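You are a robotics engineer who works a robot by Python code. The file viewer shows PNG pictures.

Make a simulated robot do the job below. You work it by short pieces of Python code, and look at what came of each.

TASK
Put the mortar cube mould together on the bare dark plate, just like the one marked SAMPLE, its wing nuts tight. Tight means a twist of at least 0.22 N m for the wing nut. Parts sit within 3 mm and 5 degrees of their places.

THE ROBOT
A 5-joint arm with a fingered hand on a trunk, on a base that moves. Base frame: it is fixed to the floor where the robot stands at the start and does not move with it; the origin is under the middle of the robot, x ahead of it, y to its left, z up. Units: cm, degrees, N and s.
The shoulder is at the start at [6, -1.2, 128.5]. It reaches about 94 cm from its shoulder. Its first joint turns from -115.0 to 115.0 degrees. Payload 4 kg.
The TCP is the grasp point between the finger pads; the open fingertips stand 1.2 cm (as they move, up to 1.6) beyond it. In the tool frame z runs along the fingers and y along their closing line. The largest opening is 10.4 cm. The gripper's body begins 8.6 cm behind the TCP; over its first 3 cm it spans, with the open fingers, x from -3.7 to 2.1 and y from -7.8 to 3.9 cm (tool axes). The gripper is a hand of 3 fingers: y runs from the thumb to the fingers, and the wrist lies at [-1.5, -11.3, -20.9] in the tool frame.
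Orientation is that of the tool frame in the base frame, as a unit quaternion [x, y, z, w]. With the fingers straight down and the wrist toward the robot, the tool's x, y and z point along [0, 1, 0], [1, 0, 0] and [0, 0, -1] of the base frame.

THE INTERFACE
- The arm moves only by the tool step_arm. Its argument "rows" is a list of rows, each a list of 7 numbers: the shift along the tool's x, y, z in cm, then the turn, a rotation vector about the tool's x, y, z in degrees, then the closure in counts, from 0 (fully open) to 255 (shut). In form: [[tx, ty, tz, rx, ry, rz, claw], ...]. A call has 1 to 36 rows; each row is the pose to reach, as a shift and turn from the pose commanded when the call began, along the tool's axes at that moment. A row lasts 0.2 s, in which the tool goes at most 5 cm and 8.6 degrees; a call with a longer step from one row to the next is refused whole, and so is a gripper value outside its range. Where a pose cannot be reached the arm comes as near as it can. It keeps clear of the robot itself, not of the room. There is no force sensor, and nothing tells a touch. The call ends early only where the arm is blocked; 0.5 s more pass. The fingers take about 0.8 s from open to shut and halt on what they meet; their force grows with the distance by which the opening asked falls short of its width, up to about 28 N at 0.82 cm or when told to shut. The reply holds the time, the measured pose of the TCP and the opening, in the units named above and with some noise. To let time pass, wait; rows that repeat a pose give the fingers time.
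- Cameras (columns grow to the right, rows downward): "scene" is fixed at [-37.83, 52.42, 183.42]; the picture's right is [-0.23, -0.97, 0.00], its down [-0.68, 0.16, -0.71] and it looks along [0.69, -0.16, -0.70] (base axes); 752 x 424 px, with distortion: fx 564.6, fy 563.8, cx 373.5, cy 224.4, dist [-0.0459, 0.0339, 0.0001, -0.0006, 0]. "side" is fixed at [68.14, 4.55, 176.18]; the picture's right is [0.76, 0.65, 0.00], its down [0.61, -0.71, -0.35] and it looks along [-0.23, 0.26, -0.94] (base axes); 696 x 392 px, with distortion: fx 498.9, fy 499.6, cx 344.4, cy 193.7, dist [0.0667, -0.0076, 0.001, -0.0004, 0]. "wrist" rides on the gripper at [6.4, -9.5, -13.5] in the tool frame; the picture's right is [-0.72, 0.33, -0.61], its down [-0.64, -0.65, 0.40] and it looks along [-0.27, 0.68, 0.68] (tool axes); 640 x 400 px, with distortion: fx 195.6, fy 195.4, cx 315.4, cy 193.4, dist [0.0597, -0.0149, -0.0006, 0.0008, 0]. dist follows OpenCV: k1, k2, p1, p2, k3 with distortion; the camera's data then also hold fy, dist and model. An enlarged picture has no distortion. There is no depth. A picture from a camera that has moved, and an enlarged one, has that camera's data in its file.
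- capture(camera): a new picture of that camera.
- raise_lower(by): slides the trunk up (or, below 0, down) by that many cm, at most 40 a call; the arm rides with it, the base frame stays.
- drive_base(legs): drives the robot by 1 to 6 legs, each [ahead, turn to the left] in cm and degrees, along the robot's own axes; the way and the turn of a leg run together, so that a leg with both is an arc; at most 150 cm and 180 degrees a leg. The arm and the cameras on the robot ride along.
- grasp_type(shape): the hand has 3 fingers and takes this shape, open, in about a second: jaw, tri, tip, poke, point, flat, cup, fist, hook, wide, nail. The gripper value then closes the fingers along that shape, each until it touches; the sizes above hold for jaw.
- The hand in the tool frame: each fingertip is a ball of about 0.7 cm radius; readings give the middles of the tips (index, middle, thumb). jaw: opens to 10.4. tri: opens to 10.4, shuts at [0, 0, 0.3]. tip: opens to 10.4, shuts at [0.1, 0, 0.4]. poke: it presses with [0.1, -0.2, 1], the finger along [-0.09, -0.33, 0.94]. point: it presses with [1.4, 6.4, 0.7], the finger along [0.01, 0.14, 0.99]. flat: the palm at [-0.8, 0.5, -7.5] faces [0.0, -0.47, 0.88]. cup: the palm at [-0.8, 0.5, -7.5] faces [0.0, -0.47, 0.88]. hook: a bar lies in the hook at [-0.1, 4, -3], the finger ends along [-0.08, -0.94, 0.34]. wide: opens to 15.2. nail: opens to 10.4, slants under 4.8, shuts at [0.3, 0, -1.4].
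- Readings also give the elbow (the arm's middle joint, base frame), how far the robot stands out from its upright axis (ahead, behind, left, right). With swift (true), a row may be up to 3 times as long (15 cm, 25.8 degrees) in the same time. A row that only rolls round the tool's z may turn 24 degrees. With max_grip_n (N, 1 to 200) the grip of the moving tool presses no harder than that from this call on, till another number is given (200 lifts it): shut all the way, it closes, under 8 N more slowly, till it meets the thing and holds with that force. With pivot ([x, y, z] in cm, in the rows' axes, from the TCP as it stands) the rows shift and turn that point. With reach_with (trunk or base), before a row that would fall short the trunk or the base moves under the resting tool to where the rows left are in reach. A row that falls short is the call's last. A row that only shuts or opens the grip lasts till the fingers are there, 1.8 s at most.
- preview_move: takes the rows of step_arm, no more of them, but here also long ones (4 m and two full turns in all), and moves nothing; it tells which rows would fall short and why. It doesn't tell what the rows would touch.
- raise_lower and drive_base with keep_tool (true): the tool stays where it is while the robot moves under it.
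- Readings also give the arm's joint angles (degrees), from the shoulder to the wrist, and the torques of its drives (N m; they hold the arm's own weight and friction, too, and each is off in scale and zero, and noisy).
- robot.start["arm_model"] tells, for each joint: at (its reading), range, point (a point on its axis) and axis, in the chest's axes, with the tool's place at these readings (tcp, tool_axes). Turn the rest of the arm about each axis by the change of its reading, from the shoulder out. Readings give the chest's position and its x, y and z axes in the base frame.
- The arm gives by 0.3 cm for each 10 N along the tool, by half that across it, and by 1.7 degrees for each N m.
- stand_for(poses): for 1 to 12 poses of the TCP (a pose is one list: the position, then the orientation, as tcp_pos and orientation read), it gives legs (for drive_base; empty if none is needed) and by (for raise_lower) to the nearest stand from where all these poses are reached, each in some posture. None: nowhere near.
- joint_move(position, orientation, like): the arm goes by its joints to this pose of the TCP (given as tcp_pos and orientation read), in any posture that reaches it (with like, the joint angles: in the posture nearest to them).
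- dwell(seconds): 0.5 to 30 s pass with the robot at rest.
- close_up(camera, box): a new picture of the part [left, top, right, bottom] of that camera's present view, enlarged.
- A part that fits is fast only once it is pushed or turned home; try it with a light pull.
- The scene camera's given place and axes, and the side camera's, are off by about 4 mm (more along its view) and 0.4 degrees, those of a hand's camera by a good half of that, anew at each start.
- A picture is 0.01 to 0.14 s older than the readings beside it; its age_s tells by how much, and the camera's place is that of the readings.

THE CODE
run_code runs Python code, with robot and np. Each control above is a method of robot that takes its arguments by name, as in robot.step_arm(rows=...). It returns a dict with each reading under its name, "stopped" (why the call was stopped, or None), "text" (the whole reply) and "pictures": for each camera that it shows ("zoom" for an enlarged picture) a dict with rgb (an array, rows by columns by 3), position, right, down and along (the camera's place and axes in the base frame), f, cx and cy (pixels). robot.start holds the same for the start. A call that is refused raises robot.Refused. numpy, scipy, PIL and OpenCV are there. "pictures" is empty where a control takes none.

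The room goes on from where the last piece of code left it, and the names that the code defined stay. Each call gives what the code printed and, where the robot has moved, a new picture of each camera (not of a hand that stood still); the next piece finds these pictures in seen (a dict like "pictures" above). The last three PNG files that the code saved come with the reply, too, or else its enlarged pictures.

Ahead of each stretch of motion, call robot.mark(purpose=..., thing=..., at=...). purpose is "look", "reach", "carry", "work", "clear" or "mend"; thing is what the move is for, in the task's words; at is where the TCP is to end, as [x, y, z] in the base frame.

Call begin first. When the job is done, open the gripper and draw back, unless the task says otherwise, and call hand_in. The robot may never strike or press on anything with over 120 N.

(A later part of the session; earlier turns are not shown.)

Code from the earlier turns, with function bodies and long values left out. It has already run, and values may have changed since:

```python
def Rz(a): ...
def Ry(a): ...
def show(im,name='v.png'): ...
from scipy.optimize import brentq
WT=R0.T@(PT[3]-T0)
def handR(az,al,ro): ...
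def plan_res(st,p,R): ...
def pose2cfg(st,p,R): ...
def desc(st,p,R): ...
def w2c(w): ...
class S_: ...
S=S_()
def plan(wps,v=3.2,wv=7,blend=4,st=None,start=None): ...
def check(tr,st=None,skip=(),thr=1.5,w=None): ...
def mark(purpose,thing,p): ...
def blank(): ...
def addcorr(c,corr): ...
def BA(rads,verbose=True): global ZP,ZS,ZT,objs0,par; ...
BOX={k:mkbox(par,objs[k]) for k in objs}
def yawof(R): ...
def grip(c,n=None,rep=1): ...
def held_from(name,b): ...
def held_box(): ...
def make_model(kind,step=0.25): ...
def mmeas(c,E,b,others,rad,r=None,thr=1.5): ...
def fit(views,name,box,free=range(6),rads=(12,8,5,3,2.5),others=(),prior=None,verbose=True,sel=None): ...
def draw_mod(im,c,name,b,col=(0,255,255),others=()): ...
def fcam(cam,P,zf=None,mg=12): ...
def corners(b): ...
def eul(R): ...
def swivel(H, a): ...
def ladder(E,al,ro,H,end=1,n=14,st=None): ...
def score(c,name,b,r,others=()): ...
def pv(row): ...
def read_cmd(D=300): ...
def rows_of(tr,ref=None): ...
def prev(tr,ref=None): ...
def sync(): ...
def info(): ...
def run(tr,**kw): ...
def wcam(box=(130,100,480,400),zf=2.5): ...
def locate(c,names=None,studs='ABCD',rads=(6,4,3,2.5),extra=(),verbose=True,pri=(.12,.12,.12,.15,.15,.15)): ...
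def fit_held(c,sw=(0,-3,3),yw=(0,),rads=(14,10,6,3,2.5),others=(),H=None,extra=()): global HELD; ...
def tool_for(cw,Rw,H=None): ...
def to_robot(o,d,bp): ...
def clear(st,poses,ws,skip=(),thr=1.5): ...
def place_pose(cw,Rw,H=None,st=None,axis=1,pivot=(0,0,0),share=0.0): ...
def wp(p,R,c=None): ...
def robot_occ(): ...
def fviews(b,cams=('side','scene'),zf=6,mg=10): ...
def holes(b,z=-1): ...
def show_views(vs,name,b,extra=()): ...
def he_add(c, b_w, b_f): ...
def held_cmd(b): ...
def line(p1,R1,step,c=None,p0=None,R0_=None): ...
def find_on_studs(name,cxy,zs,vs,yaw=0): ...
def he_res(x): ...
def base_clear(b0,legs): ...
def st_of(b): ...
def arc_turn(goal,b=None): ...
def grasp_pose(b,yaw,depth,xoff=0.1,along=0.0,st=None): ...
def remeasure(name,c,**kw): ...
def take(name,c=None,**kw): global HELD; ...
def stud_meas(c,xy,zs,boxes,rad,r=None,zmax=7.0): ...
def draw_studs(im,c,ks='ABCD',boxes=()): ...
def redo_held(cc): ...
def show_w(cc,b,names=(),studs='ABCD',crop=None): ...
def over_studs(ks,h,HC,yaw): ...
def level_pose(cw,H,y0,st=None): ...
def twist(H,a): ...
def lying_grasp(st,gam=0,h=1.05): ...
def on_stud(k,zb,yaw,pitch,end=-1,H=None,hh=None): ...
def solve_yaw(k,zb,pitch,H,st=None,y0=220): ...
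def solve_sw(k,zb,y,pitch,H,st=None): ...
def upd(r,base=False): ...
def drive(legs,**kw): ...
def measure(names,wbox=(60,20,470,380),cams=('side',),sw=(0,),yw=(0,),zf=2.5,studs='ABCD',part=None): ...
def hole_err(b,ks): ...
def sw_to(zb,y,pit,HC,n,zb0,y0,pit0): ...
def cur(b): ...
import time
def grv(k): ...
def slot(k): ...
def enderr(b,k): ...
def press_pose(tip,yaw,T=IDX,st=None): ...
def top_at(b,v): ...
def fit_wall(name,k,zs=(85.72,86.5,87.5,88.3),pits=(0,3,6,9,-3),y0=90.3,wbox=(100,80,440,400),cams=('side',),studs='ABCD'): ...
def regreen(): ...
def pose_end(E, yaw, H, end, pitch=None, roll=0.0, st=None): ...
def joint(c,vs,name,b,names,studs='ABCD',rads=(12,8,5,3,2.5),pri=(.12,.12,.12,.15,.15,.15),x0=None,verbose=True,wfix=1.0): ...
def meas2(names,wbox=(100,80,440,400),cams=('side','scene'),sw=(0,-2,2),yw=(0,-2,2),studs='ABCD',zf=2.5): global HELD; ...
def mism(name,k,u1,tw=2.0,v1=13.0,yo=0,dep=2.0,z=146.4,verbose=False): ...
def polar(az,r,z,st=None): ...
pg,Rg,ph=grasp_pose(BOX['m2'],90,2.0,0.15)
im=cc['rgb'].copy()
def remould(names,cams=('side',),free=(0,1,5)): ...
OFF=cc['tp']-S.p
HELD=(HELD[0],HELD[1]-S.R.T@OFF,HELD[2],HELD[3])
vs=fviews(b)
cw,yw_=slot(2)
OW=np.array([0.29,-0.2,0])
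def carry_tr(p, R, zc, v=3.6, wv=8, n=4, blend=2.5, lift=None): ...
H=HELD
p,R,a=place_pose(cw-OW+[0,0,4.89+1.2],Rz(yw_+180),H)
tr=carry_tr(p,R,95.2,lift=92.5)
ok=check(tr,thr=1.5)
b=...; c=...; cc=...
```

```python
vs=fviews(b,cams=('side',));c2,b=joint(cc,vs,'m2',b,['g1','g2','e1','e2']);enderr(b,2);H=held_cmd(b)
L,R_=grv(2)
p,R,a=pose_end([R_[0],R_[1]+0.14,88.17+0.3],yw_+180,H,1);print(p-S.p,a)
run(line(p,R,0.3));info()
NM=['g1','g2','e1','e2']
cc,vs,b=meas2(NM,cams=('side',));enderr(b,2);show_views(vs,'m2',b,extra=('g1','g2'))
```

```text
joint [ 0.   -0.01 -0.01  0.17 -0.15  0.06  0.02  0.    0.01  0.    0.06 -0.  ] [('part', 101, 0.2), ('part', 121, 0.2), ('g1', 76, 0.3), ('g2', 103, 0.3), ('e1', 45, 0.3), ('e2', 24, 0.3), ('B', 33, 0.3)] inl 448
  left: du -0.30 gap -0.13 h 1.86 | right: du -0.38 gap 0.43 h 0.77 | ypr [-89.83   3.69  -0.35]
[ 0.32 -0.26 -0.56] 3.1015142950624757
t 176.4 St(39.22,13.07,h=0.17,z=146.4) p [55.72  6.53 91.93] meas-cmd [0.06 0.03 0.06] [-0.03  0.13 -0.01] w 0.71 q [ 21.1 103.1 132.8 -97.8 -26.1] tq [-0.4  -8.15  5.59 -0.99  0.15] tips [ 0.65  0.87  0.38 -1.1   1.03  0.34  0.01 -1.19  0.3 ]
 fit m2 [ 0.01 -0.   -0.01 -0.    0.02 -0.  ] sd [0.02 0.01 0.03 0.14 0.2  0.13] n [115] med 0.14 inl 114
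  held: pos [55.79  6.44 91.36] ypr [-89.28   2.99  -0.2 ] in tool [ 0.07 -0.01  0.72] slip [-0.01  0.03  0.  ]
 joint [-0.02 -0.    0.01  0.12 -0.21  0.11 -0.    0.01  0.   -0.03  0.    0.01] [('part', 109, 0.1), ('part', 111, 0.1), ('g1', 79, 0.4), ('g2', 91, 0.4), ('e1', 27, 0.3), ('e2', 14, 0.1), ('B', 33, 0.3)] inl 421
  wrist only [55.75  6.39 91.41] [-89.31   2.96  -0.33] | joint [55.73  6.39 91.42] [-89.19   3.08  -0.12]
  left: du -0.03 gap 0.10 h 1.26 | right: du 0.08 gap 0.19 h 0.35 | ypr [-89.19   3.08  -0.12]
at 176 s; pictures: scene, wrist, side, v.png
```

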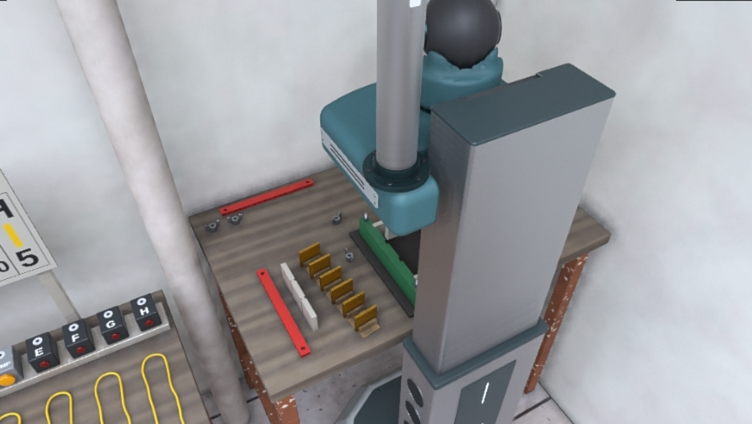

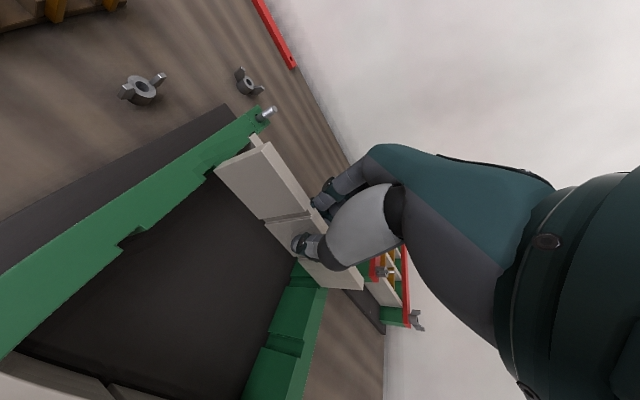

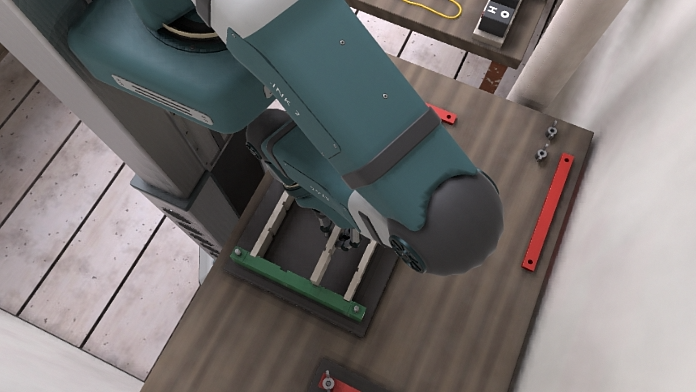

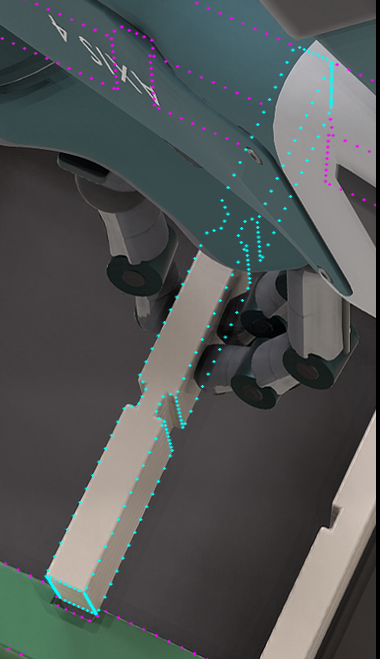

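```python
H=held_cmd(b)
p,R,a=pose_end([R_[0],R_[1]+0.17,88.17+0.25],yw_+180,H,1);print(p-S.p,a)
run(line(p,R,0.3)+line(p+[0,0,-1.65],R,0.35,p0=p,R0_=R));info()
cc,vs,b=meas2(NM,cams=('side',));enderr(b,2);blank()
```

```text
[-0.03 -0.03 -0.08] 3.240165271236922
t 177.9 St(39.22,13.07,h=0.17,z=146.4) p [55.69  6.5  90.2 ] meas-cmd [ 0.09 -0.1   0.09] [-0.25  0.27 -0.05] w 0.71 q [ 21.5 105.2 129.5 -96.6 -26.1] tq [-0.06 -8.65  5.23 -1.13  0.02] tips [ 0.65  0.87  0.38 -1.1   1.03  0.34  0.01 -1.19  0.3 ]
 fit m2 [-0.    0.    0.01  0.09 -0.02  0.08] sd [0.03 0.01 0.03 0.16 0.19 0.13] n [116] med 0.14 inl 111
  held: pos [55.68  6.45 89.69] ypr [-89.82   2.68  -0.37] in tool [ 0.08 -0.02  0.71] slip [ 0.17 -0.46  0.01]
 joint [-0.01  0.    0.02  0.11 -0.13  0.08 -0.   -0.01  0.01  0.01  0.    0.01] [('part', 97, 0.2), ('part', 119, 0.2), ('g1', 63, 0.3), ('g2', 94, 0.3), ('e1', 12, 0.6), ('e2', 34, 0.1), ('B', 36, 0.3)] inl 422
  wrist only [55.72  6.32 89.73] [-89.92   2.46  -0.53] | joint [55.71  6.32 89.74] [-89.83   2.58  -0.39]
  left: du 0.04 gap 0.19 h -0.49 | right: du -0.04 gap 0.10 h -1.25 | ypr [-89.83   2.58  -0.39]
at 178 s; pictures: scene, wrist, side
```

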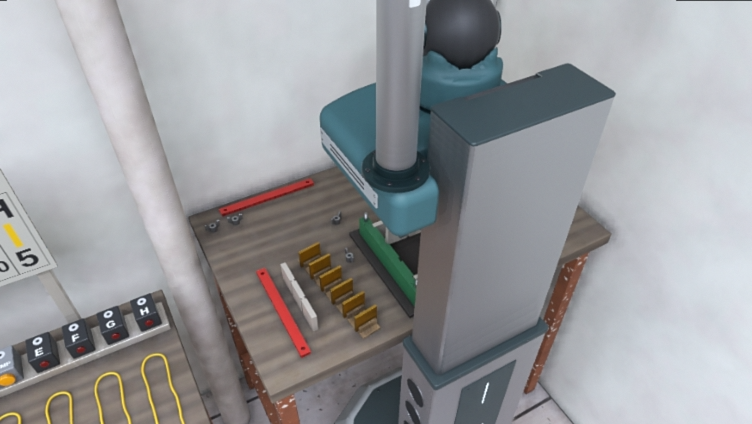

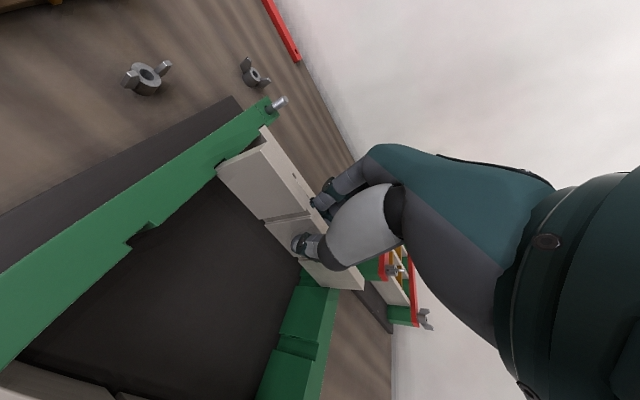

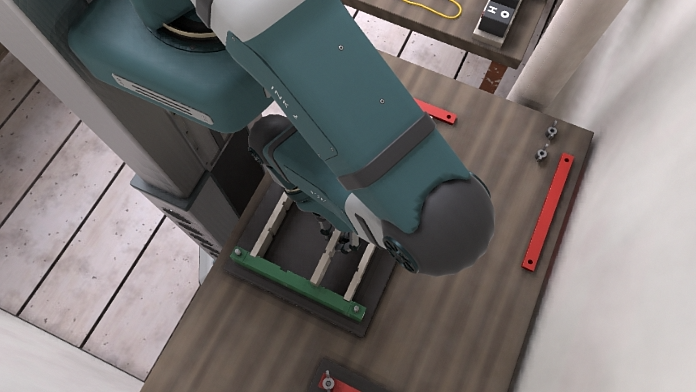

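```python
def sink(b,k,zc,pitch=0.0,step=0.5,dv=0.0):
    H=held_cmd(b);cw,yw=slot(k);y=yw if b[1][1,0]>0 else yw+180;Rw=Rz(y)@Ry(pitch);c_=np.array([cw[0],cw[1]+dv,zc])
    t=brentq(lambda t:plan_res(S.st,*tool_for(c_,Rw,twist(H,t))),-15,15);p,R=tool_for(c_,Rw,twist(H,t));print('  twist %.1f'%t,p-S.p)
    return run(line(p,R,step))
def seat(b,k,names,cams=('side',),stages=(88.2,86.9,85.70),name=None):
    for zc in stages:
        if b[0][2]-zc<0.5 and zc>86: continue
        pt=eul(b[1])[1]
        sink(b,k,zc,pitch=0.3*pt if zc>86 else 0)
        cc,vs,b=meas2(names,cams=cams,sw=(0,-2,2,-5,5));enderr(b,k)
        if b[0][2]>zc+0.3 or abs(eul(b[1])[1])>max(2.0,0.8*abs(pt)): print('STOP');break
    info();return cc,vs,b
cc,vs,b=seat(b,2,NM);show_views(vs,'m2',b,extra=('g1','g2'))
```

```text
twist 3.2 [-0.03  0.17 -1.55]
 fit m2 [ 0.01 -0.01 -0.01 -0.01  0.04 -0.01] sd [0.03 0.02 0.03 0.2  0.23 0.16] n [115] med 0.21 inl 109
  held: pos [55.58  6.51 88.09] ypr [-89.36   1.57   0.09] in tool [ 0.11 -0.04  0.69] slip [-0.03  0.65  2.79]
 joint [ 0.04 -0.02 -0.05 -0.07  0.22 -0.05 -0.01  0.   -0.    0.01 -0.03  0.01] [('part', 90, 0.2), ('part', 117, 0.2), ('g1', 52, 0.4), ('g2', 94, 0.3), ('e1', 11, 0.3), ('e2', 48, 0.2), ('B', 34, 0.3)] inl 425
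  wrist only [55.63  6.48 88.18] [-89.43   1.53   0.09] | joint [55.66  6.46 88.13] [-89.48   1.47  -0.14]
  left: du -0.05 gap 0.09 h -2.27 | right: du -0.03 gap 0.18 h -2.70 | ypr [-89.48   1.47  -0.14]
  twist 2.1 [ 0.03  0.02 -1.23]
 fit m2 [-0.    0.    0.01 -0.03  0.   -0.  ] sd [0.03 0.02 0.03 0.19 0.22 0.16] n [116] med 0.20 inl 113
  held: pos [55.5   6.74 87.  ] ypr [-89.14   0.23  -0.24] in tool [ 0.17 -0.1   0.62] slip [ 0.36 -0.27  1.83]
 joint [ 0.08 -0.07 -0.08 -0.4   0.48 -0.31 -0.02  0.   -0.    0.01 -0.04 -0.  ] [('part', 87, 0.3), ('part', 116, 0.2), ('g1', 54, 0.2), ('g2', 105, 0.3), ('e1', 7, 0.3), ('e2', 54, 0.4), ('B', 34, 0.4)] inl 424
  wrist only [55.6   6.59 87.06] [-89.29   0.45  -0.21] | joint [55.68  6.52 86.97] [-89.61   0.06  -0.7 ]
  left: du -0.04 gap 0.09 h -3.63 | right: du -0.05 gap 0.18 h -3.65 | ypr [-89.61   0.06  -0.7 ]
  twist -0.6 [ 0.01 -0.04 -1.27]
 fit m2 [ 0.   -0.   -0.   -0.01  0.02 -0.  ] sd [0.03 0.02 0.03 0.15 0.23 0.13] n [111] med 0.18 inl 108
  held: pos [55.56  6.61 85.75] ypr [-89.36   0.07   0.11] in tool [ 0.12 -0.04  0.69] slip [ 0.58  0.05 -0.55]
 joint [-0.05 -0.    0.03 -0.01 -0.05 -0.03  0.    0.02 -0.02 -0.01  0.01 -0.03] [('part', 75, 0.3), ('part', 98, 0.2), ('g1', 62, 0.1), ('g2', 99, 0.1), ('e2', 44, 0.4), ('B', 26, 0.7)] inl 368
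  wrist only [55.74  6.5  85.71] [-89.56   0.07   0.15] | joint [55.69  6.5  85.74] [-89.59   0.06   0.2 ]
  left: du 0.01 gap 0.10 h -4.86 | right: du -0.00 gap 0.16 h -4.88 | ypr [-89.59   0.06   0.2 ]
t 181.1 St(39.22,13.06,h=0.17,z=146.4) p [55.71  6.64 86.14] meas-cmd [0.   0.02 0.24] [-0.02 -0.05 -0.14] w 0.66 q [ 20.  111.1 121.4 -95.4 -30.2] tq [-0.12 -7.55  4.87 -0.69  0.  ] tips [ 0.65  0.87  0.38 -1.07  0.87  0.38  0.01 -1.21  0.32]
at 181 s; pictures: scene, wrist, side, v.png
```

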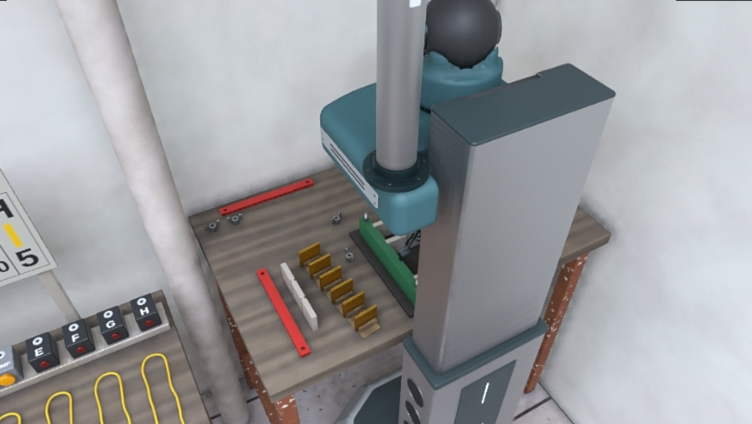

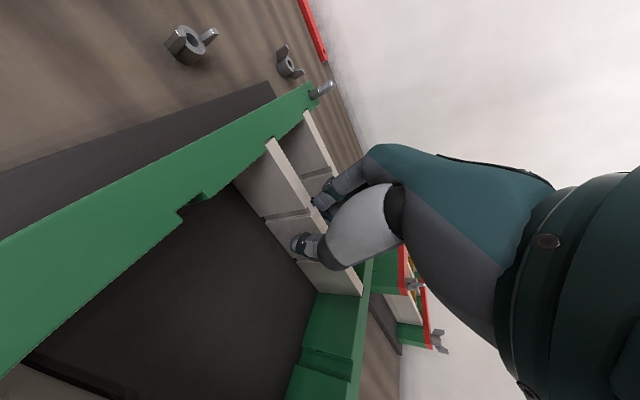

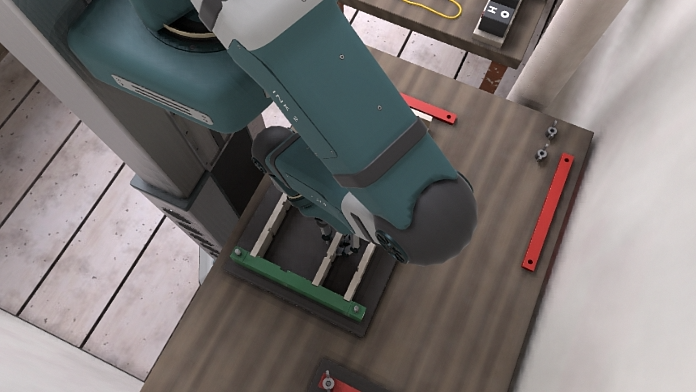

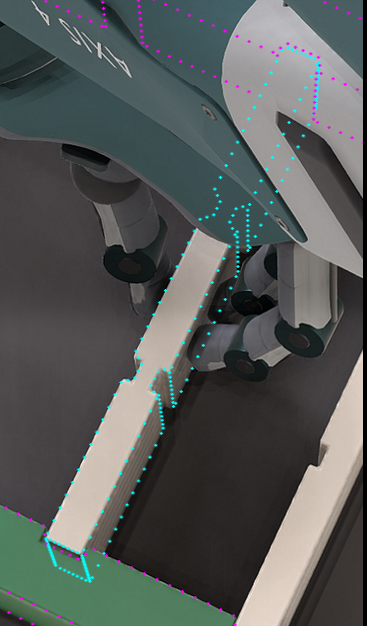

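```python
BOX['m2']=(np.array([b[0][0],b[0][1],85.72]),Rz(yawof(b[1])),b[2]);HELD=None
pg,Rg,ph=grasp_pose(BOX['m1'],90,2.0,0.15);print(ph)
def go_tr(p,R,zc,c_open,c_end,v=4,wv=8,n=4,blend=2.5,rel=2,lift=None):
    # open to c_open in place, rise to zc, swing about J1 and come down to p with closure c_end
    a0,r0=pose2cfg(S.st,S.p,S.R);a1,r1=pose2cfg(S.st,p,R);d0=S.p-S.st.J;d1=p-S.st.J
    z0,z1=np.degrees(np.arctan2(d0[1],d0[0])),np.degrees(np.arctan2(d1[1],d1[0]));q0,q1=np.hypot(*d0[:2]),np.hypot(*d1[:2])
    W=[(polar(z0+(z1-z0)*t,q0+(q1-q0)*t,zc if(t>0 or lift is None) else lift),a0+(a1-a0)*t,r0+(r1-r0)*t,c_open if t<0.3 else c_end) for t in np.linspace(0,1,n+1)]
    return [(S.p,S.R,c_open)]*rel+plan(W+[(p,a1,r1,c_end)],v=v,wv=wv,blend=blend,start=[*S.p,a0,r0,c_open])
tr=go_tr(pg+[0,0,4.5],Rg,93.5,w2c(2.4),w2c(3.0),lift=92);ok=check(tr,thr=1.5)
if ok:
    mark('clear','white middle wall',S.p+[0,0,6]);run(tr[:4])
    mark('reach','white middle wall',pg);run(tr[4:]);info()
    c=wcam((60,60,440,400),2.5);cc=locate(c,names=['m1','r1','d0','d1','d2','d3'],studs='',rads=(25,18,12,8,5,3,2.5),pri=(.3,.3,.2,.2,.2,.2));im=cc['rgb'].copy()
    for k in('m1','r1','d0','d1','d2','d3'): draw_mod(im,cc,k,BOX[k],others=[BOX[j] for j in BOX if j!=k])
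    show(im,'w.png');remould(['g1','g2','e1','e2','m2'])
```

```text
23.351529097948582
17 rows q [-62.  89. 121. -99. -36.] [ 20. 111. 134. -79. -30.] OK {'e2': (1.49, 1, 4), 'm2': (0.53, 2, 22)}
["out of reach, approached as far as the arm can: row 11 (row 11: the arm would meet the robot's body; short by 2.3 cm and 5.0 degrees)"]
 sync: meas-cmd [-0.18 -0.12 -0.18] [-0.13  0.08 -0.02] planres 0.02
t 186.5 St(39.22,13.06,h=0.17,z=146.4) p [55.16 35.41 93.38] meas-cmd [-0.18 -0.12 -0.18] [-0.13  0.08 -0.02] w 3.03 q [-56.1  90.  130.  -82.7 -35.2] tq [ -0.69 -10.14   2.93  -0.66   0.19] tips [ 0.63  2.22  0.41 -1.13  2.23  0.44  0.06 -2.3   0.28]
 locate [ 0.07  0.24 -0.15  0.05  0.07  0.13] {'m1': (189, 0.1), 'r1': (135, 0.2), 'd1': (71, 0.5), 'd2': (81, 0.3), 'd3': (76, 0.2)} tcp-cmd [ 0.04 -0.19 -0.02] [-0.23  0.07 -0.02]
  g1 [52.66 -2.78 85.72] [-179.91    0.      0.  ] inl 162
  g2 [52.53 15.71 85.72] [ 0.01 -0.08 -0.12] inl 155
  e1 [43.25  6.35 85.72] [90.21  0.    0.  ] inl 147
  e2 [61.85  6.49 85.72] [-89.91   0.     0.  ] inl 91
  m2 [55.69  6.47 85.72] [-89.6   0.    0. ] inl 154
at 187 s; pictures: scene, wrist, side, w.png
```

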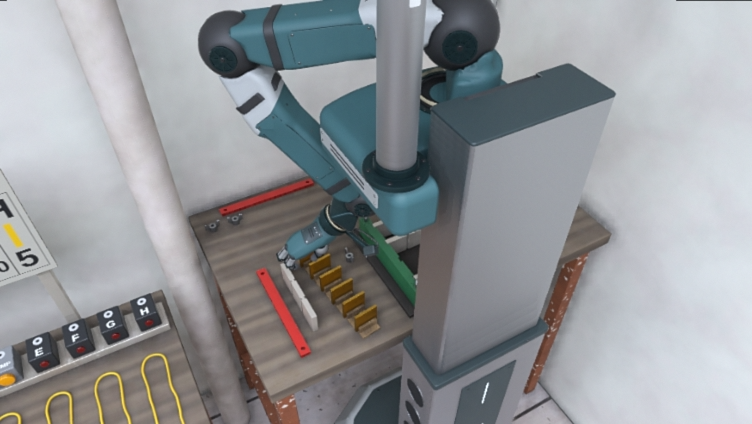

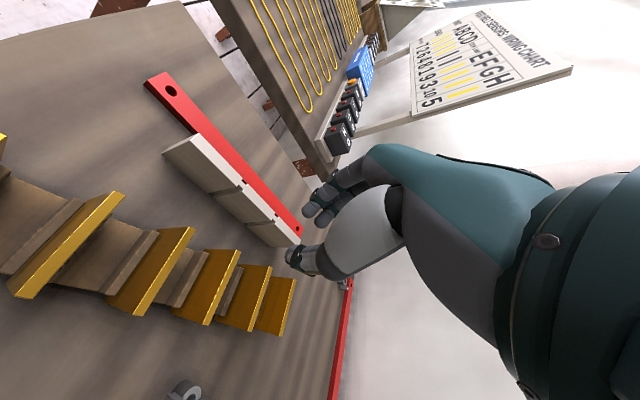

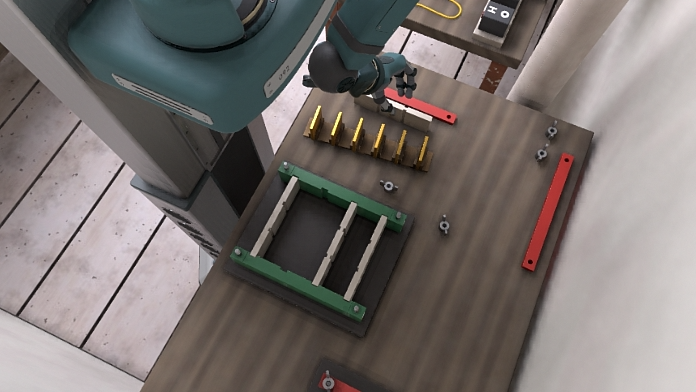

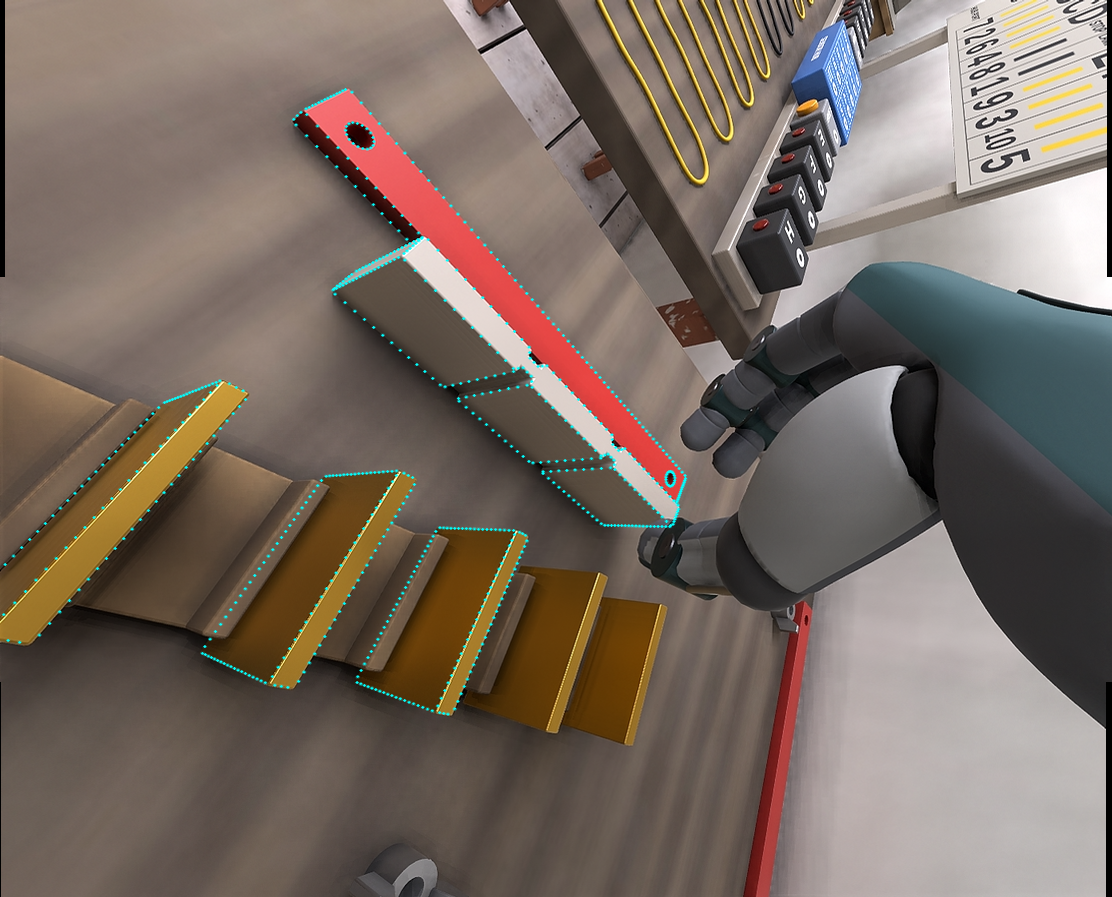

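```python
def pv1(p,R,st=None):
    # preview one pose as it would be seen from stand st
    if st is not None:
        M=Rz(S.st.h-st.h);p=S.st.J+M@(np.array(p)-st.J);R=M@R
    return robot.preview_move(rows=rows_of([(p,R,S.c)]))['text']
t0=time.time()
for dz in(0,2,4.5,6,8): print(dz,desc(S.st,pg+[0,0,dz],Rg),pv1(pg+[0,0,dz],Rg)[:300].split('\n')[0])
print(time.time()-t0)
print(pv1(pg+[0,0,8],Rg))
print(robot.start['arm_model'])
```

```text
0 al 43 ro -36 q [-62. 101. 114. -78. -36.] wrist [ 46.4  26.8 105. ] wrad 15.5 err 0.00 every row is in reach
2 al 43 ro -36 q [-62.  98. 118. -78. -36.] wrist [ 46.4  26.8 107. ] wrad 15.5 err 0.00 every row is in reach
4.5 al 43 ro -36 q [-62.  94. 122. -79. -36.] wrist [ 46.4  26.8 109.5] wrad 15.5 err 0.00 every row is in reach
6 al 43 ro -36 q [-62.  92. 125. -80. -36.] wrist [ 46.4  26.8 111. ] wrad 15.5 err 0.00 would fall short: row 1 (row 1: the arm would meet the robot's body; short by 3.8 cm and 6.0 degrees; another posture of the arm reaches the last pose; with reach_with the robot looks for a place from which the rows are in reach)
8 al 43 ro -36 q [-62.  89. 129. -80. -36.] wrist [ 46.4  26.8 113. ] wrad 15.5 err 0.00 would fall short: row 1 (row 1: the arm would meet the robot's body; short by 3.3 cm and 6.0 degrees; no clear posture reaches the last pose from here; with reach_with the robot looks for a place from which the rows are in reach)
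1.3847365379333496
would fall short: row 1 (row 1: the arm would meet the robot's body; short by 3.3 cm and 6.0 degrees; no clear posture reaches the last pose from here; with reach_with the robot looks for a place from which the rows are in reach)
fingertips at the last pose, as now bent (base frame): [[40.2, 53.0, 92.6], [41.7, 53.4, 93.2], [41.9, 48.8, 92.9]]
{'at': [-4.05, 148.35, 0.0, 52.6, 0.0, -115.04, 5.72], 'range': [[-112.0, 112.0], [-18.0, 155.0], [0.0, 0.0], [2.0, 147.0], [0.0, 0.0], [-115.0, 115.0], [-172.0, 172.0]], 'point': [[6.0, -0.01, -9.99], [6.0, -0.01, 0.01], [11.33, 0.37, -8.66], [20.59, 1.02, -30.84], [20.03, 0.99, -42.78], [11.43, 0.38, -65.3], [18.39, 0.87, -64.8]], 'axis': [[0.0, 0.0001, -1.0], [-0.0706, 0.9975, 0.0001], [0.0, 0.0, 0.0], [-0.0706, 0.9975, 0.0001], [0.0, 0.0, 0.0], [-0.0706, 0.9975, 0.0001], [0.995, 0.0704, 0.0715]], 'slides': [False, False, False, False, False, False, False], 'tcp': [34.96, 3.9, -66.97], 'tool_axes': [[-0.0774, 0.992, 0.0995], [0.5477, -0.0411, 0.8356], [0.8331, 0.1192, -0.5402]]}
at 187 s; pictures: scene, wrist, side
```

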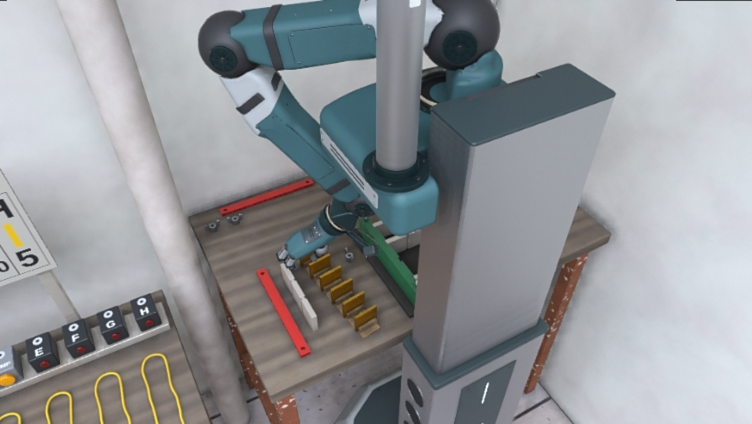

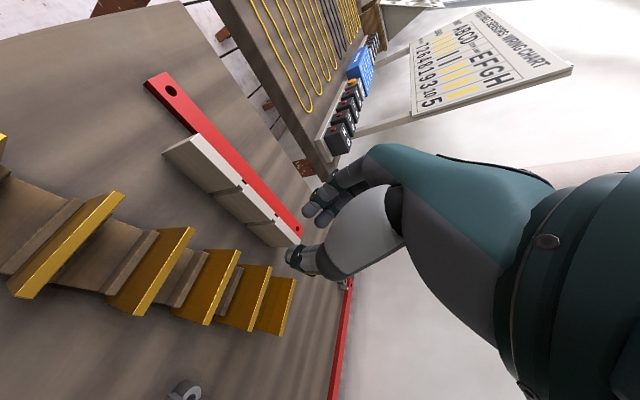

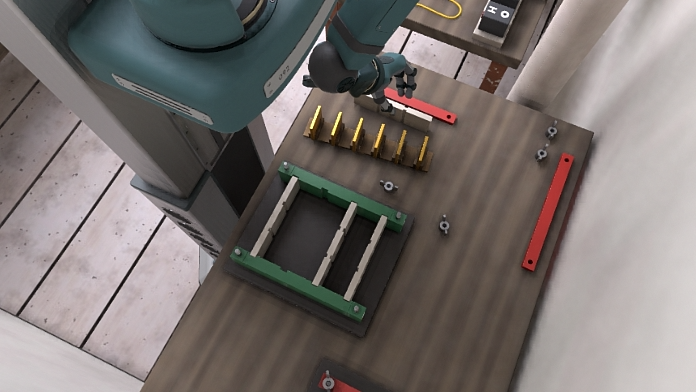

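```python
import re
def from_wrist(az,wr,dz,al,ro,st=None):
    st=st or S.st;R=handR(az+st.h,al,ro);w=polar(az+st.h,wr,st.J[2]+dz,st);return w-R@WT,R
def probe(az,wr,al=43,ro=-36,lo=-56,hi=-28):
    a0,r0=pose2cfg(S.st,S.p,S.R);w0=S.p+S.R@WT-S.st.J;az0=np.degrees(np.arctan2(w0[1],w0[0]))-S.st.h;wr0=np.hypot(*w0[:2])
    P=[from_wrist(az0,wr0,lo,a0,r0)]+[from_wrist(az0+(az-az0)*t,wr0+(wr-wr0)*t,lo,a0+(al-a0)*t,r0+(ro-r0)*t) for t in np.linspace(0.2,1,5)]
    zs=np.arange(lo+1,hi+1);P+=[from_wrist(az,wr,z,al,ro) for z in zs]
    t=robot.preview_move(rows=rows_of([(p,R,S.c) for p,R in P]))['text'].split('\n')[0]
    m=re.search(r'\(row (\d+): ([^;]*)',t)
    if not m: return 'ok'
    k=int(m.group(1))-7;return('%d'%zs[k] if k>=0 else 'low%d'%k)+('' if 'body' in m.group(2) else '*')
t0=time.time()
for wr in(-3,1,5,10,15,20,25):
    print(wr,[probe(az,wr) for az in(30,40,50,60,70,80,90,105)],round(time.time()-t0))
print([l for l in S.r['text'].split('\n') if 'trunk' in l.lower() or 'chest' in l.lower()]);print([l for l in robot.start['text'].split('\n') if 'trunk' in l.lower() or 'chest' in l.lower()]);print(S.r.keys())
```

```text
-3 ['low-6', 'low-6', 'low-6', 'low-6', 'low-6', 'low-6', 'low-6', 'low-6'] 10
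1 ['low-6', 'low-6', 'low-6', 'low-6', 'low-6', 'low-6', 'low-6', 'low-6'] 18
5 ['low-6', 'low-6', 'low-6', 'low-6', 'low-6', 'low-6', 'low-6', 'low-6'] 25
10 ['low-6', 'low-6', 'low-6', 'low-6', 'low-6', 'low-6', 'low-6', 'low-6'] 33
15 ['low-6', 'low-6', 'low-6', 'low-6', 'low-6', 'low-6', 'low-6', 'low-6'] 41
20 ['low-6', 'low-6', 'low-6', 'low-6', 'low-6', 'low-6', 'low-6', 'low-6'] 47
25 ['low-6', 'low-6', 'low-6', 'low-6', 'low-6', 'low-6', 'low-6', 'low-6'] 51
['trunk travel left (down, up): [-97.7, 1.3]', 'chest position: [28.55, 21.44, 146.36]', 'chest axes: [[0.9628, 0.2702, -0.0002], [-0.2702, 0.9628, 0.0], [0.0002, 0.0, 1.0]]']
['trunk travel left (down, up): [-79.8, 19.2]', 'chest position: [-0.12, -1.16, 128.4]', 'chest axes: [[1.0, -0.0001, 0.0], [0.0001, 1.0, -0.0001], [0.0, 0.0001, 1.0]]']
dict_keys(['stopped', 'text', 'time_s', 'tcp_pos', 'orientation', 'grip_width', 'shape', 'fingertips', 'joint angles', 'joint torques', 'elbow', 'out of reach, approached as far as the arm can', "joints allow a turn about the tool's z of", 'trunk travel left (down, up)', 'robot x, y, heading', 'stands out', 'chest position', 'chest axes', 'pictures'])
at 187 s; pictures: scene, wrist, side
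```

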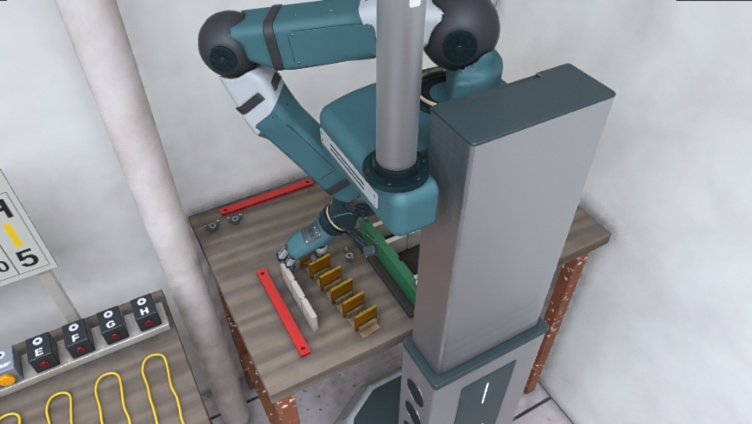

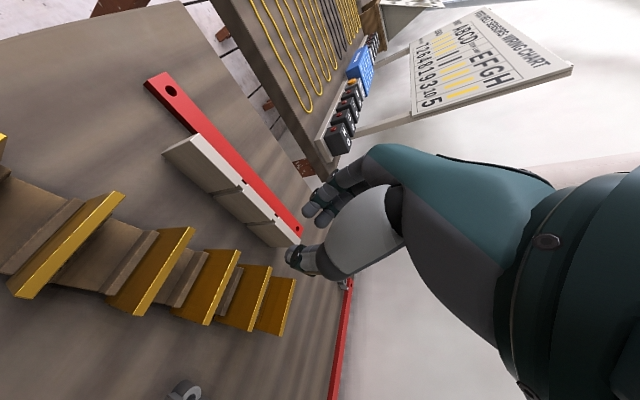

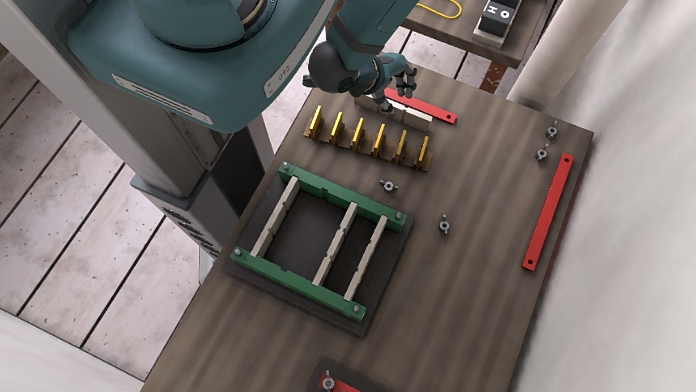

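```python
def probe(az,wr,al=43,ro=-36,lo=-56,hi=-28):
    a0,r0=pose2cfg(S.st,S.p,S.R);w0=S.p+S.R@WT-S.st.J;az0=np.degrees(np.arctan2(w0[1],w0[0]))-S.st.h;wr0=np.hypot(*w0[:2])
    az0-=12
    P=[from_wrist(az0,wr0+2,w0[2]-2,a0,r0),from_wrist(az0,wr0,lo,a0,r0)]+[from_wrist(az0+(az-az0)*t,wr0+(wr-wr0)*t,lo,a0+(al-a0)*t,r0+(ro-r0)*t) for t in np.linspace(0.2,1,5)]
    zs=np.arange(lo+1,hi+1);P+=[from_wrist(az,wr,z,al,ro) for z in zs]
    t=robot.preview_move(rows=rows_of([(p,R,S.c) for p,R in P]))['text'].split('\n')[0]
    m=re.search(r'\(row (\d+): ([^;]*)',t)
    if not m: return 'ok'
    k=int(m.group(1))-8;return('%d'%zs[k] if k>=0 else 'low%d'%k)+('' if 'body' in m.group(2) else '*')
t0=time.time()
for wr in(-3,1,5,10,15,20,25):
    print(wr,[probe(az,wr) for az in(30,40,50,60,70,80,90,105)],round(time.time()-t0))
```

```text
-3 ['-29*', '-29*', '-29*', '-45', '-45', '-32', '-31', '-44'] 5
1 ['ok', '-28', '-29', '-49', '-49', '-33', '-33', 'low-5'] 11
5 ['ok', '-28', '-30', '-52', '-52', '-33', 'low-5', 'low-5'] 17
10 ['ok', 'ok', '-30', '-55', 'low-4', 'low-4', 'low-5', 'low-5'] 25
15 ['ok', 'ok', '-28', 'low-3', 'low-4', 'low-4', 'low-5', 'low-5'] 32
20 ['ok', 'ok', 'ok', 'low-3', 'low-4', 'low-5', 'low-5', 'low-5'] 40
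25 ['ok', 'ok', 'ok', 'low-3', 'low-4', 'low-4', 'low-5', 'low-5'] 46
at 187 s; pictures: scene, wrist, side
```

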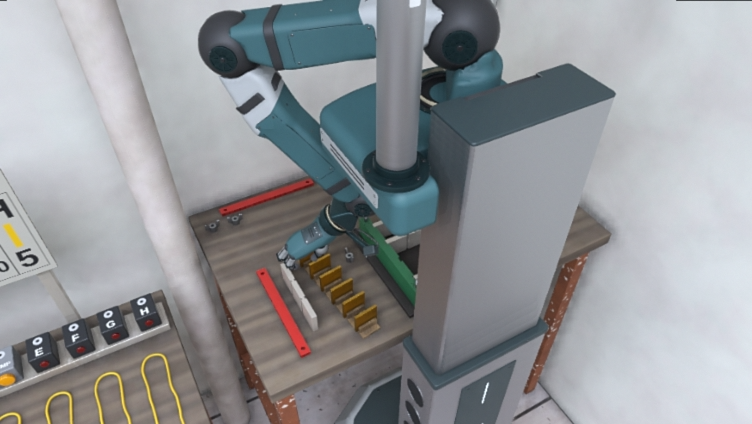

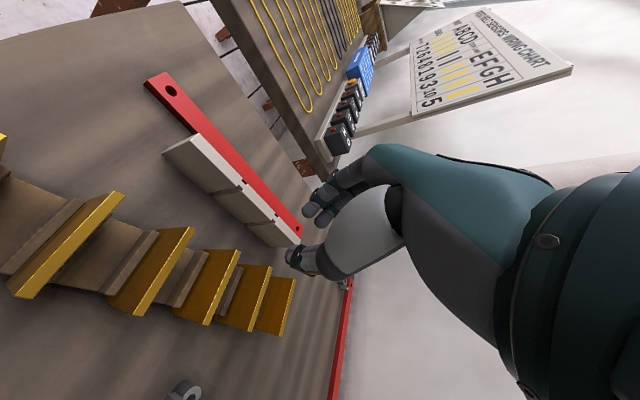

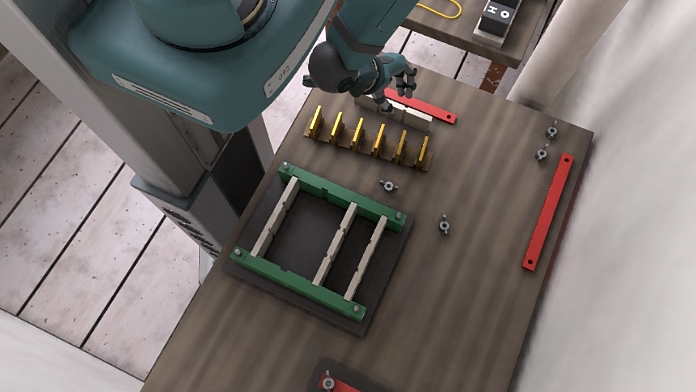

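```python
def probe2(az,dz,al=43,ro=-36):
    a0,r0=pose2cfg(S.st,S.p,S.R);w0=S.p+S.R@WT-S.st.J;az0=np.degrees(np.arctan2(w0[1],w0[0]))-S.st.h;wr0=np.hypot(*w0[:2]);az0-=12
    P=[from_wrist(az0,wr0+2,w0[2]-2,a0,r0),from_wrist(az0,34,-34,a0,r0)]+[from_wrist(az0+(az-az0)*t,34,-34,a0+(al-a0)*t,r0+(ro-r0)*t) for t in np.linspace(0.25,1,4)]+[from_wrist(az,30,-34,al,ro),from_wrist(az,24,dz,al,ro)]
    rs=np.arange(23,-5,-1.);P+=[from_wrist(az,r,dz,al,ro) for r in rs]
    t=robot.preview_move(rows=rows_of([(p,R,S.c) for p,R in P]))['text'].split('\n')[0]
    m=re.search(r'\(row (\d+): ([^;]*)',t)
    if not m: return 'ok'
    k=int(m.group(1))-9;return('%d'%rs[k] if k>=0 else 'pre%d'%k)+('' if 'body' in m.group(2) else '*')
t0=time.time();AZ=(52,55,58,62,66,70,75,80,90,100)
print(AZ)
for dz in(-30,-33,-36,-39,-42,-45):
    print(dz,[probe2(az,dz) for az in AZ],round(time.time()-t0))
blank()
```

```text
(52, 55, 58, 62, 66, 70, 75, 80, 90, 100)
-30 ['14', '17', '20', '21', '21', '20', '18', '18', '17', '18'] 11
-33 ['ok', '12', '16', '18', '17', '16', '14', '13', '12', '13'] 18
-36 ['ok', 'ok', '6', '12', '11', '5', 'ok', 'ok', 'ok', 'ok'] 24
-39 ['-4', '-3', '-3', '4', '3', '-3', '-4', 'ok', 'ok', 'ok'] 29
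-42 ['-2', '-1', '-1', '-1', '-1', '-1', '-2', 'ok', 'ok', 'ok'] 34
-45 ['0', '1', '2', '2', '2', '2', '0', 'ok', 'ok', 'ok'] 38
at 187 s; pictures: scene, wrist, side
```

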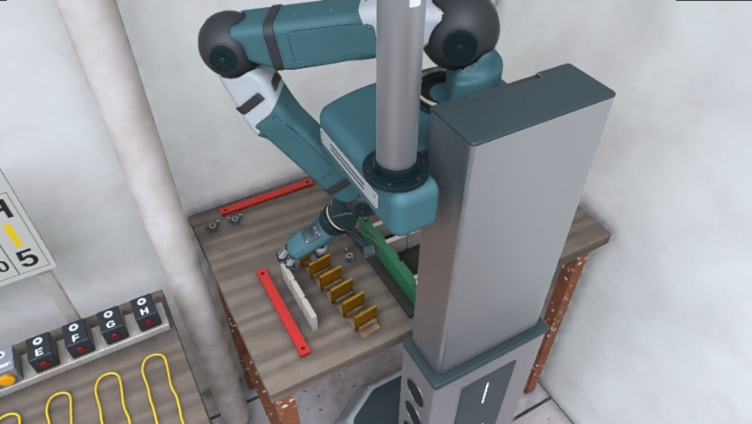

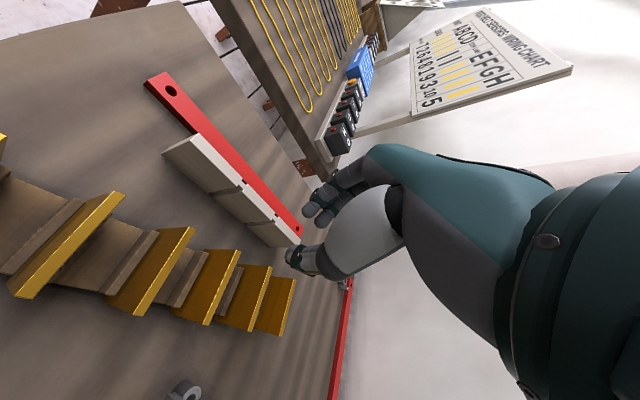

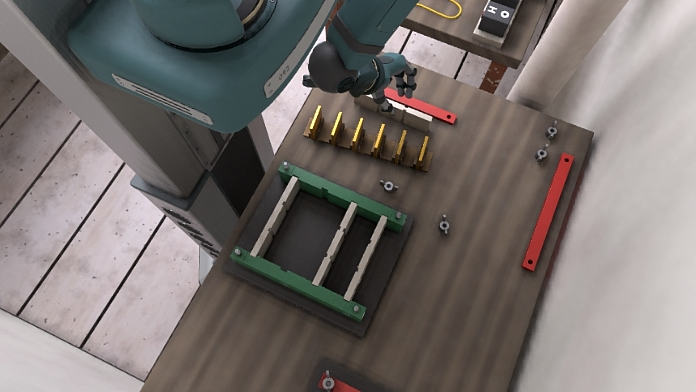

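```python
def okk(tr,**kw):
    ok=check(tr,**kw);t=robot.preview_move(rows=rows_of([tr[int(round(i))] for i in np.linspace(0,len(tr)-1,min(len(tr),36))]))['text'].split('\n')[0];print(' ',t[:160]);return ok and t.startswith('every')
OFF=cc['tp']-S.p;OFF=np.array([0.2,-0.15,0])
pg,Rg,ph=grasp_pose(BOX['m1'],90,2.0,0.15)
tr=plan([wp(pg-OFF+[0,0,4.2],Rg),wp(pg-OFF,Rg)],v=1.8,blend=1.5)
if okk(tr,thr=1.0):
    run(tr);info()
    c=wcam((60,60,440,400),2.5);cc=locate(c,names=['m1','r1','d0','d1','d2','d3'],studs='',rads=(25,18,12,8,5,3,2.5),pri=(.3,.3,.2,.2,.2,.2));print(cc['tp']-pg)
    if np.abs(cc['tp']-pg).max()<0.3:
        grip(w2c(0.2));info();take('m1');HELD=(HELD[0],HELD[1]-S.R.T@(cc['tp']-S.p),HELD[2],HELD[3]);mark('carry','white middle wall',[49.5,7,86.4])
        run(line(S.p+[0,0,0.8],S.R,0.4)+line(S.p+[0,0,3.0],S.R,1.1,p0=S.p+[0,0,0.8]));info()
        c=wcam((130,80,430,380),2.5);b=fit_held(c,sw=(0,-3,3),yw=(0,-3,3,6));H=HELD
        cw,yw_=slot(1);p,R,a=place_pose(cw+[0,0,5.9],Rz(yw_+180),H);print(a,desc(S.st,p,R))
blank()
```

```text
8 rows q [-63.  90. 114. -82. -35.] [-57. 101. 130. -78. -35.] OK {'m1': (0.71, 7, 22)}
  every row is in reach
t 188.4 St(39.22,13.05,h=0.17,z=146.4) p [53.14 38.26 85.19] meas-cmd [0.06 0.06 0.01] [-0.12  0.1  -0.11] w 3.03 q [-62.5 100.8 113.7 -77.2 -35.3] tq [ -0.82 -10.11   3.25  -0.66   0.21] tips [ 0.63  2.22  0.41 -1.13  2.23  0.44  0.06 -2.3   0.28]
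 locate [ 0.11  0.28 -0.07  0.03 -0.02  0.02] {'m1': (112, 0.1), 'r1': (78, 0.5), 'd1': (48, 0.2), 'd2': (60, 0.4), 'd3': (51, 0.4)} tcp-cmd [ 0.25 -0.02  0.19] [-0.13  0.06 -0.09]
[0.05 0.13 0.19]
t 190.1 St(39.22,13.06,h=0.17,z=146.4) p [53.14 38.26 85.19] meas-cmd [0.01 0.14 0.24] [-0.01  0.09 -0.09] w 0.76 q [-62.5 100.8 113.8 -77.4 -35.2] tq [-0.32 -8.72  3.56 -0.29  0.1 ] tips [ 0.97  0.75  0.4  -1.03  0.95  0.32  0.06 -1.13  0.22]
t 191.6 St(39.22,13.06,h=0.17,z=146.4) p [53.14 38.26 88.19] meas-cmd [-0.02 -0.01 -0.02] [-0.11  0.11 -0.11] w 0.82 q [-62.5  96.4 119.4 -78.6 -35.3] tq [ -0.29 -10.15   2.79  -1.06   0.08] tips [ 0.41  1.    0.3  -1.05  0.77  0.25  0.16 -1.07  0.23]
 fit m1 [ 0.  0. -0. -0.  0. -0.] sd [0.01 0.01 0.02 0.16 0.08 0.08] n [161] med 0.09 inl 162
  held: pos [53.28 38.3  87.4 ] ypr [-5.22  1.19 -0.83] in tool [ 0.23 -0.05  0.8 ] slip [2.64 1.2  4.44]
-3.9020209833935713 al 46 ro -42 q [  26.  115.  132. -113.  -42.] wrist [ 37.2  14.  111.5] wrad -2.2 err 0.00
at 192 s; pictures: scene, wrist, side
```

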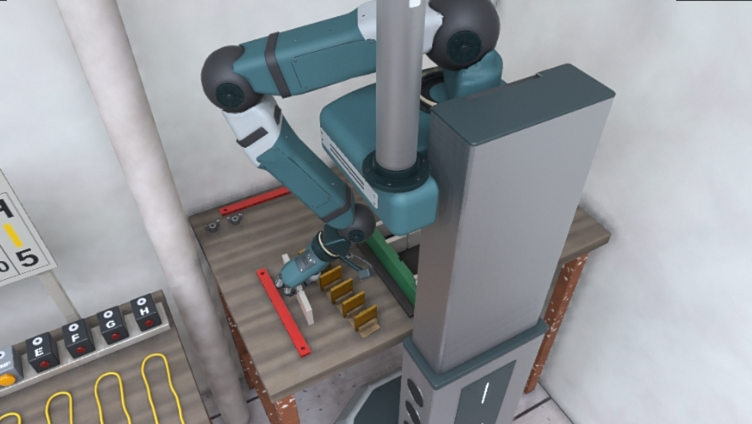

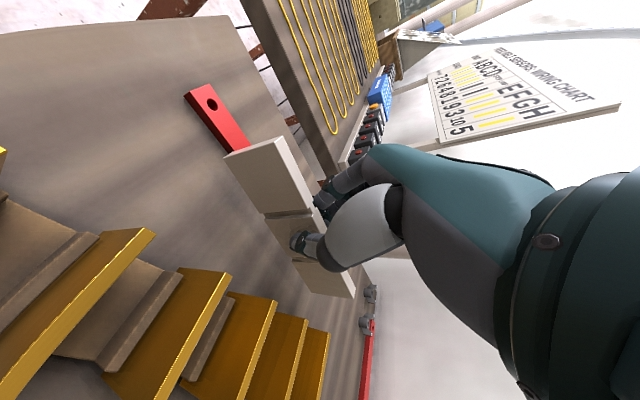

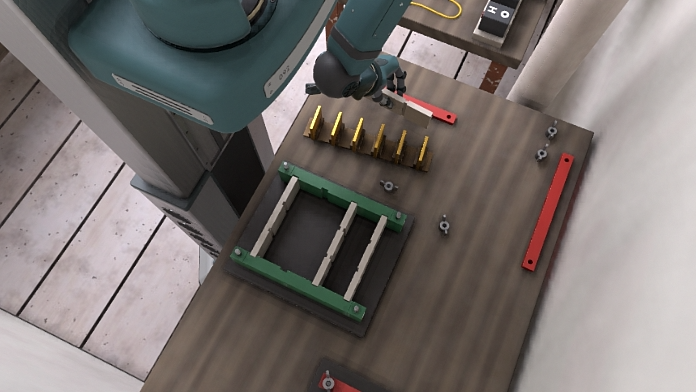

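```python
p,R,a=place_pose(cw+[0,0,6.0],Rz(yw_+180-2),H);print(a,desc(S.st,p,R))
a0,r0=pose2cfg(S.st,S.p,S.R);a1,r1=pose2cfg(S.st,p,R);d0=S.p-S.st.J;print(np.degrees(np.arctan2(d0[1],d0[0])),np.hypot(*d0[:2]));d1=p-S.st.J;print(np.degrees(np.arctan2(d1[1],d1[0])),np.hypot(*d1[:2]))
W=[(polar(60,30.3,91.0),a0,r0,None),(polar(54,30,92.2),a0,r0,None),(polar(44,25,92.7),a0,r0,None),(polar(25,18.5,92.8),a0,r0,None),(polar(-5,14.5,92.7),a0,r0,None),(p,a1,r1,None)]
tr=plan(W,v=3.2,wv=8,blend=2);ok=okk(tr,thr=1.5)
```

```text
-2.3963846875701553 al 45 ro -40 q [  27.  114.  133. -112.  -40.] wrist [ 37.5  13.9 111.8] wrad -1.9 err 0.00
61.07325702224195 28.78495067325799
-31.982872519628685 12.156833149592444
16 rows q [ -62.   90.  121. -112.  -40.] [ 27. 114. 134. -77. -35.] OK {'held-d5': (1.46, 3), 'held-studB': (1.05, 7), 'held-g2': (0.76, 15), 'held-e2': (1.16, 8), 'held-m2': (1.13, 11), 'held-g1': (1.44, 14)}
  every row is in reach
at 192 s; pictures: scene, wrist, side
```

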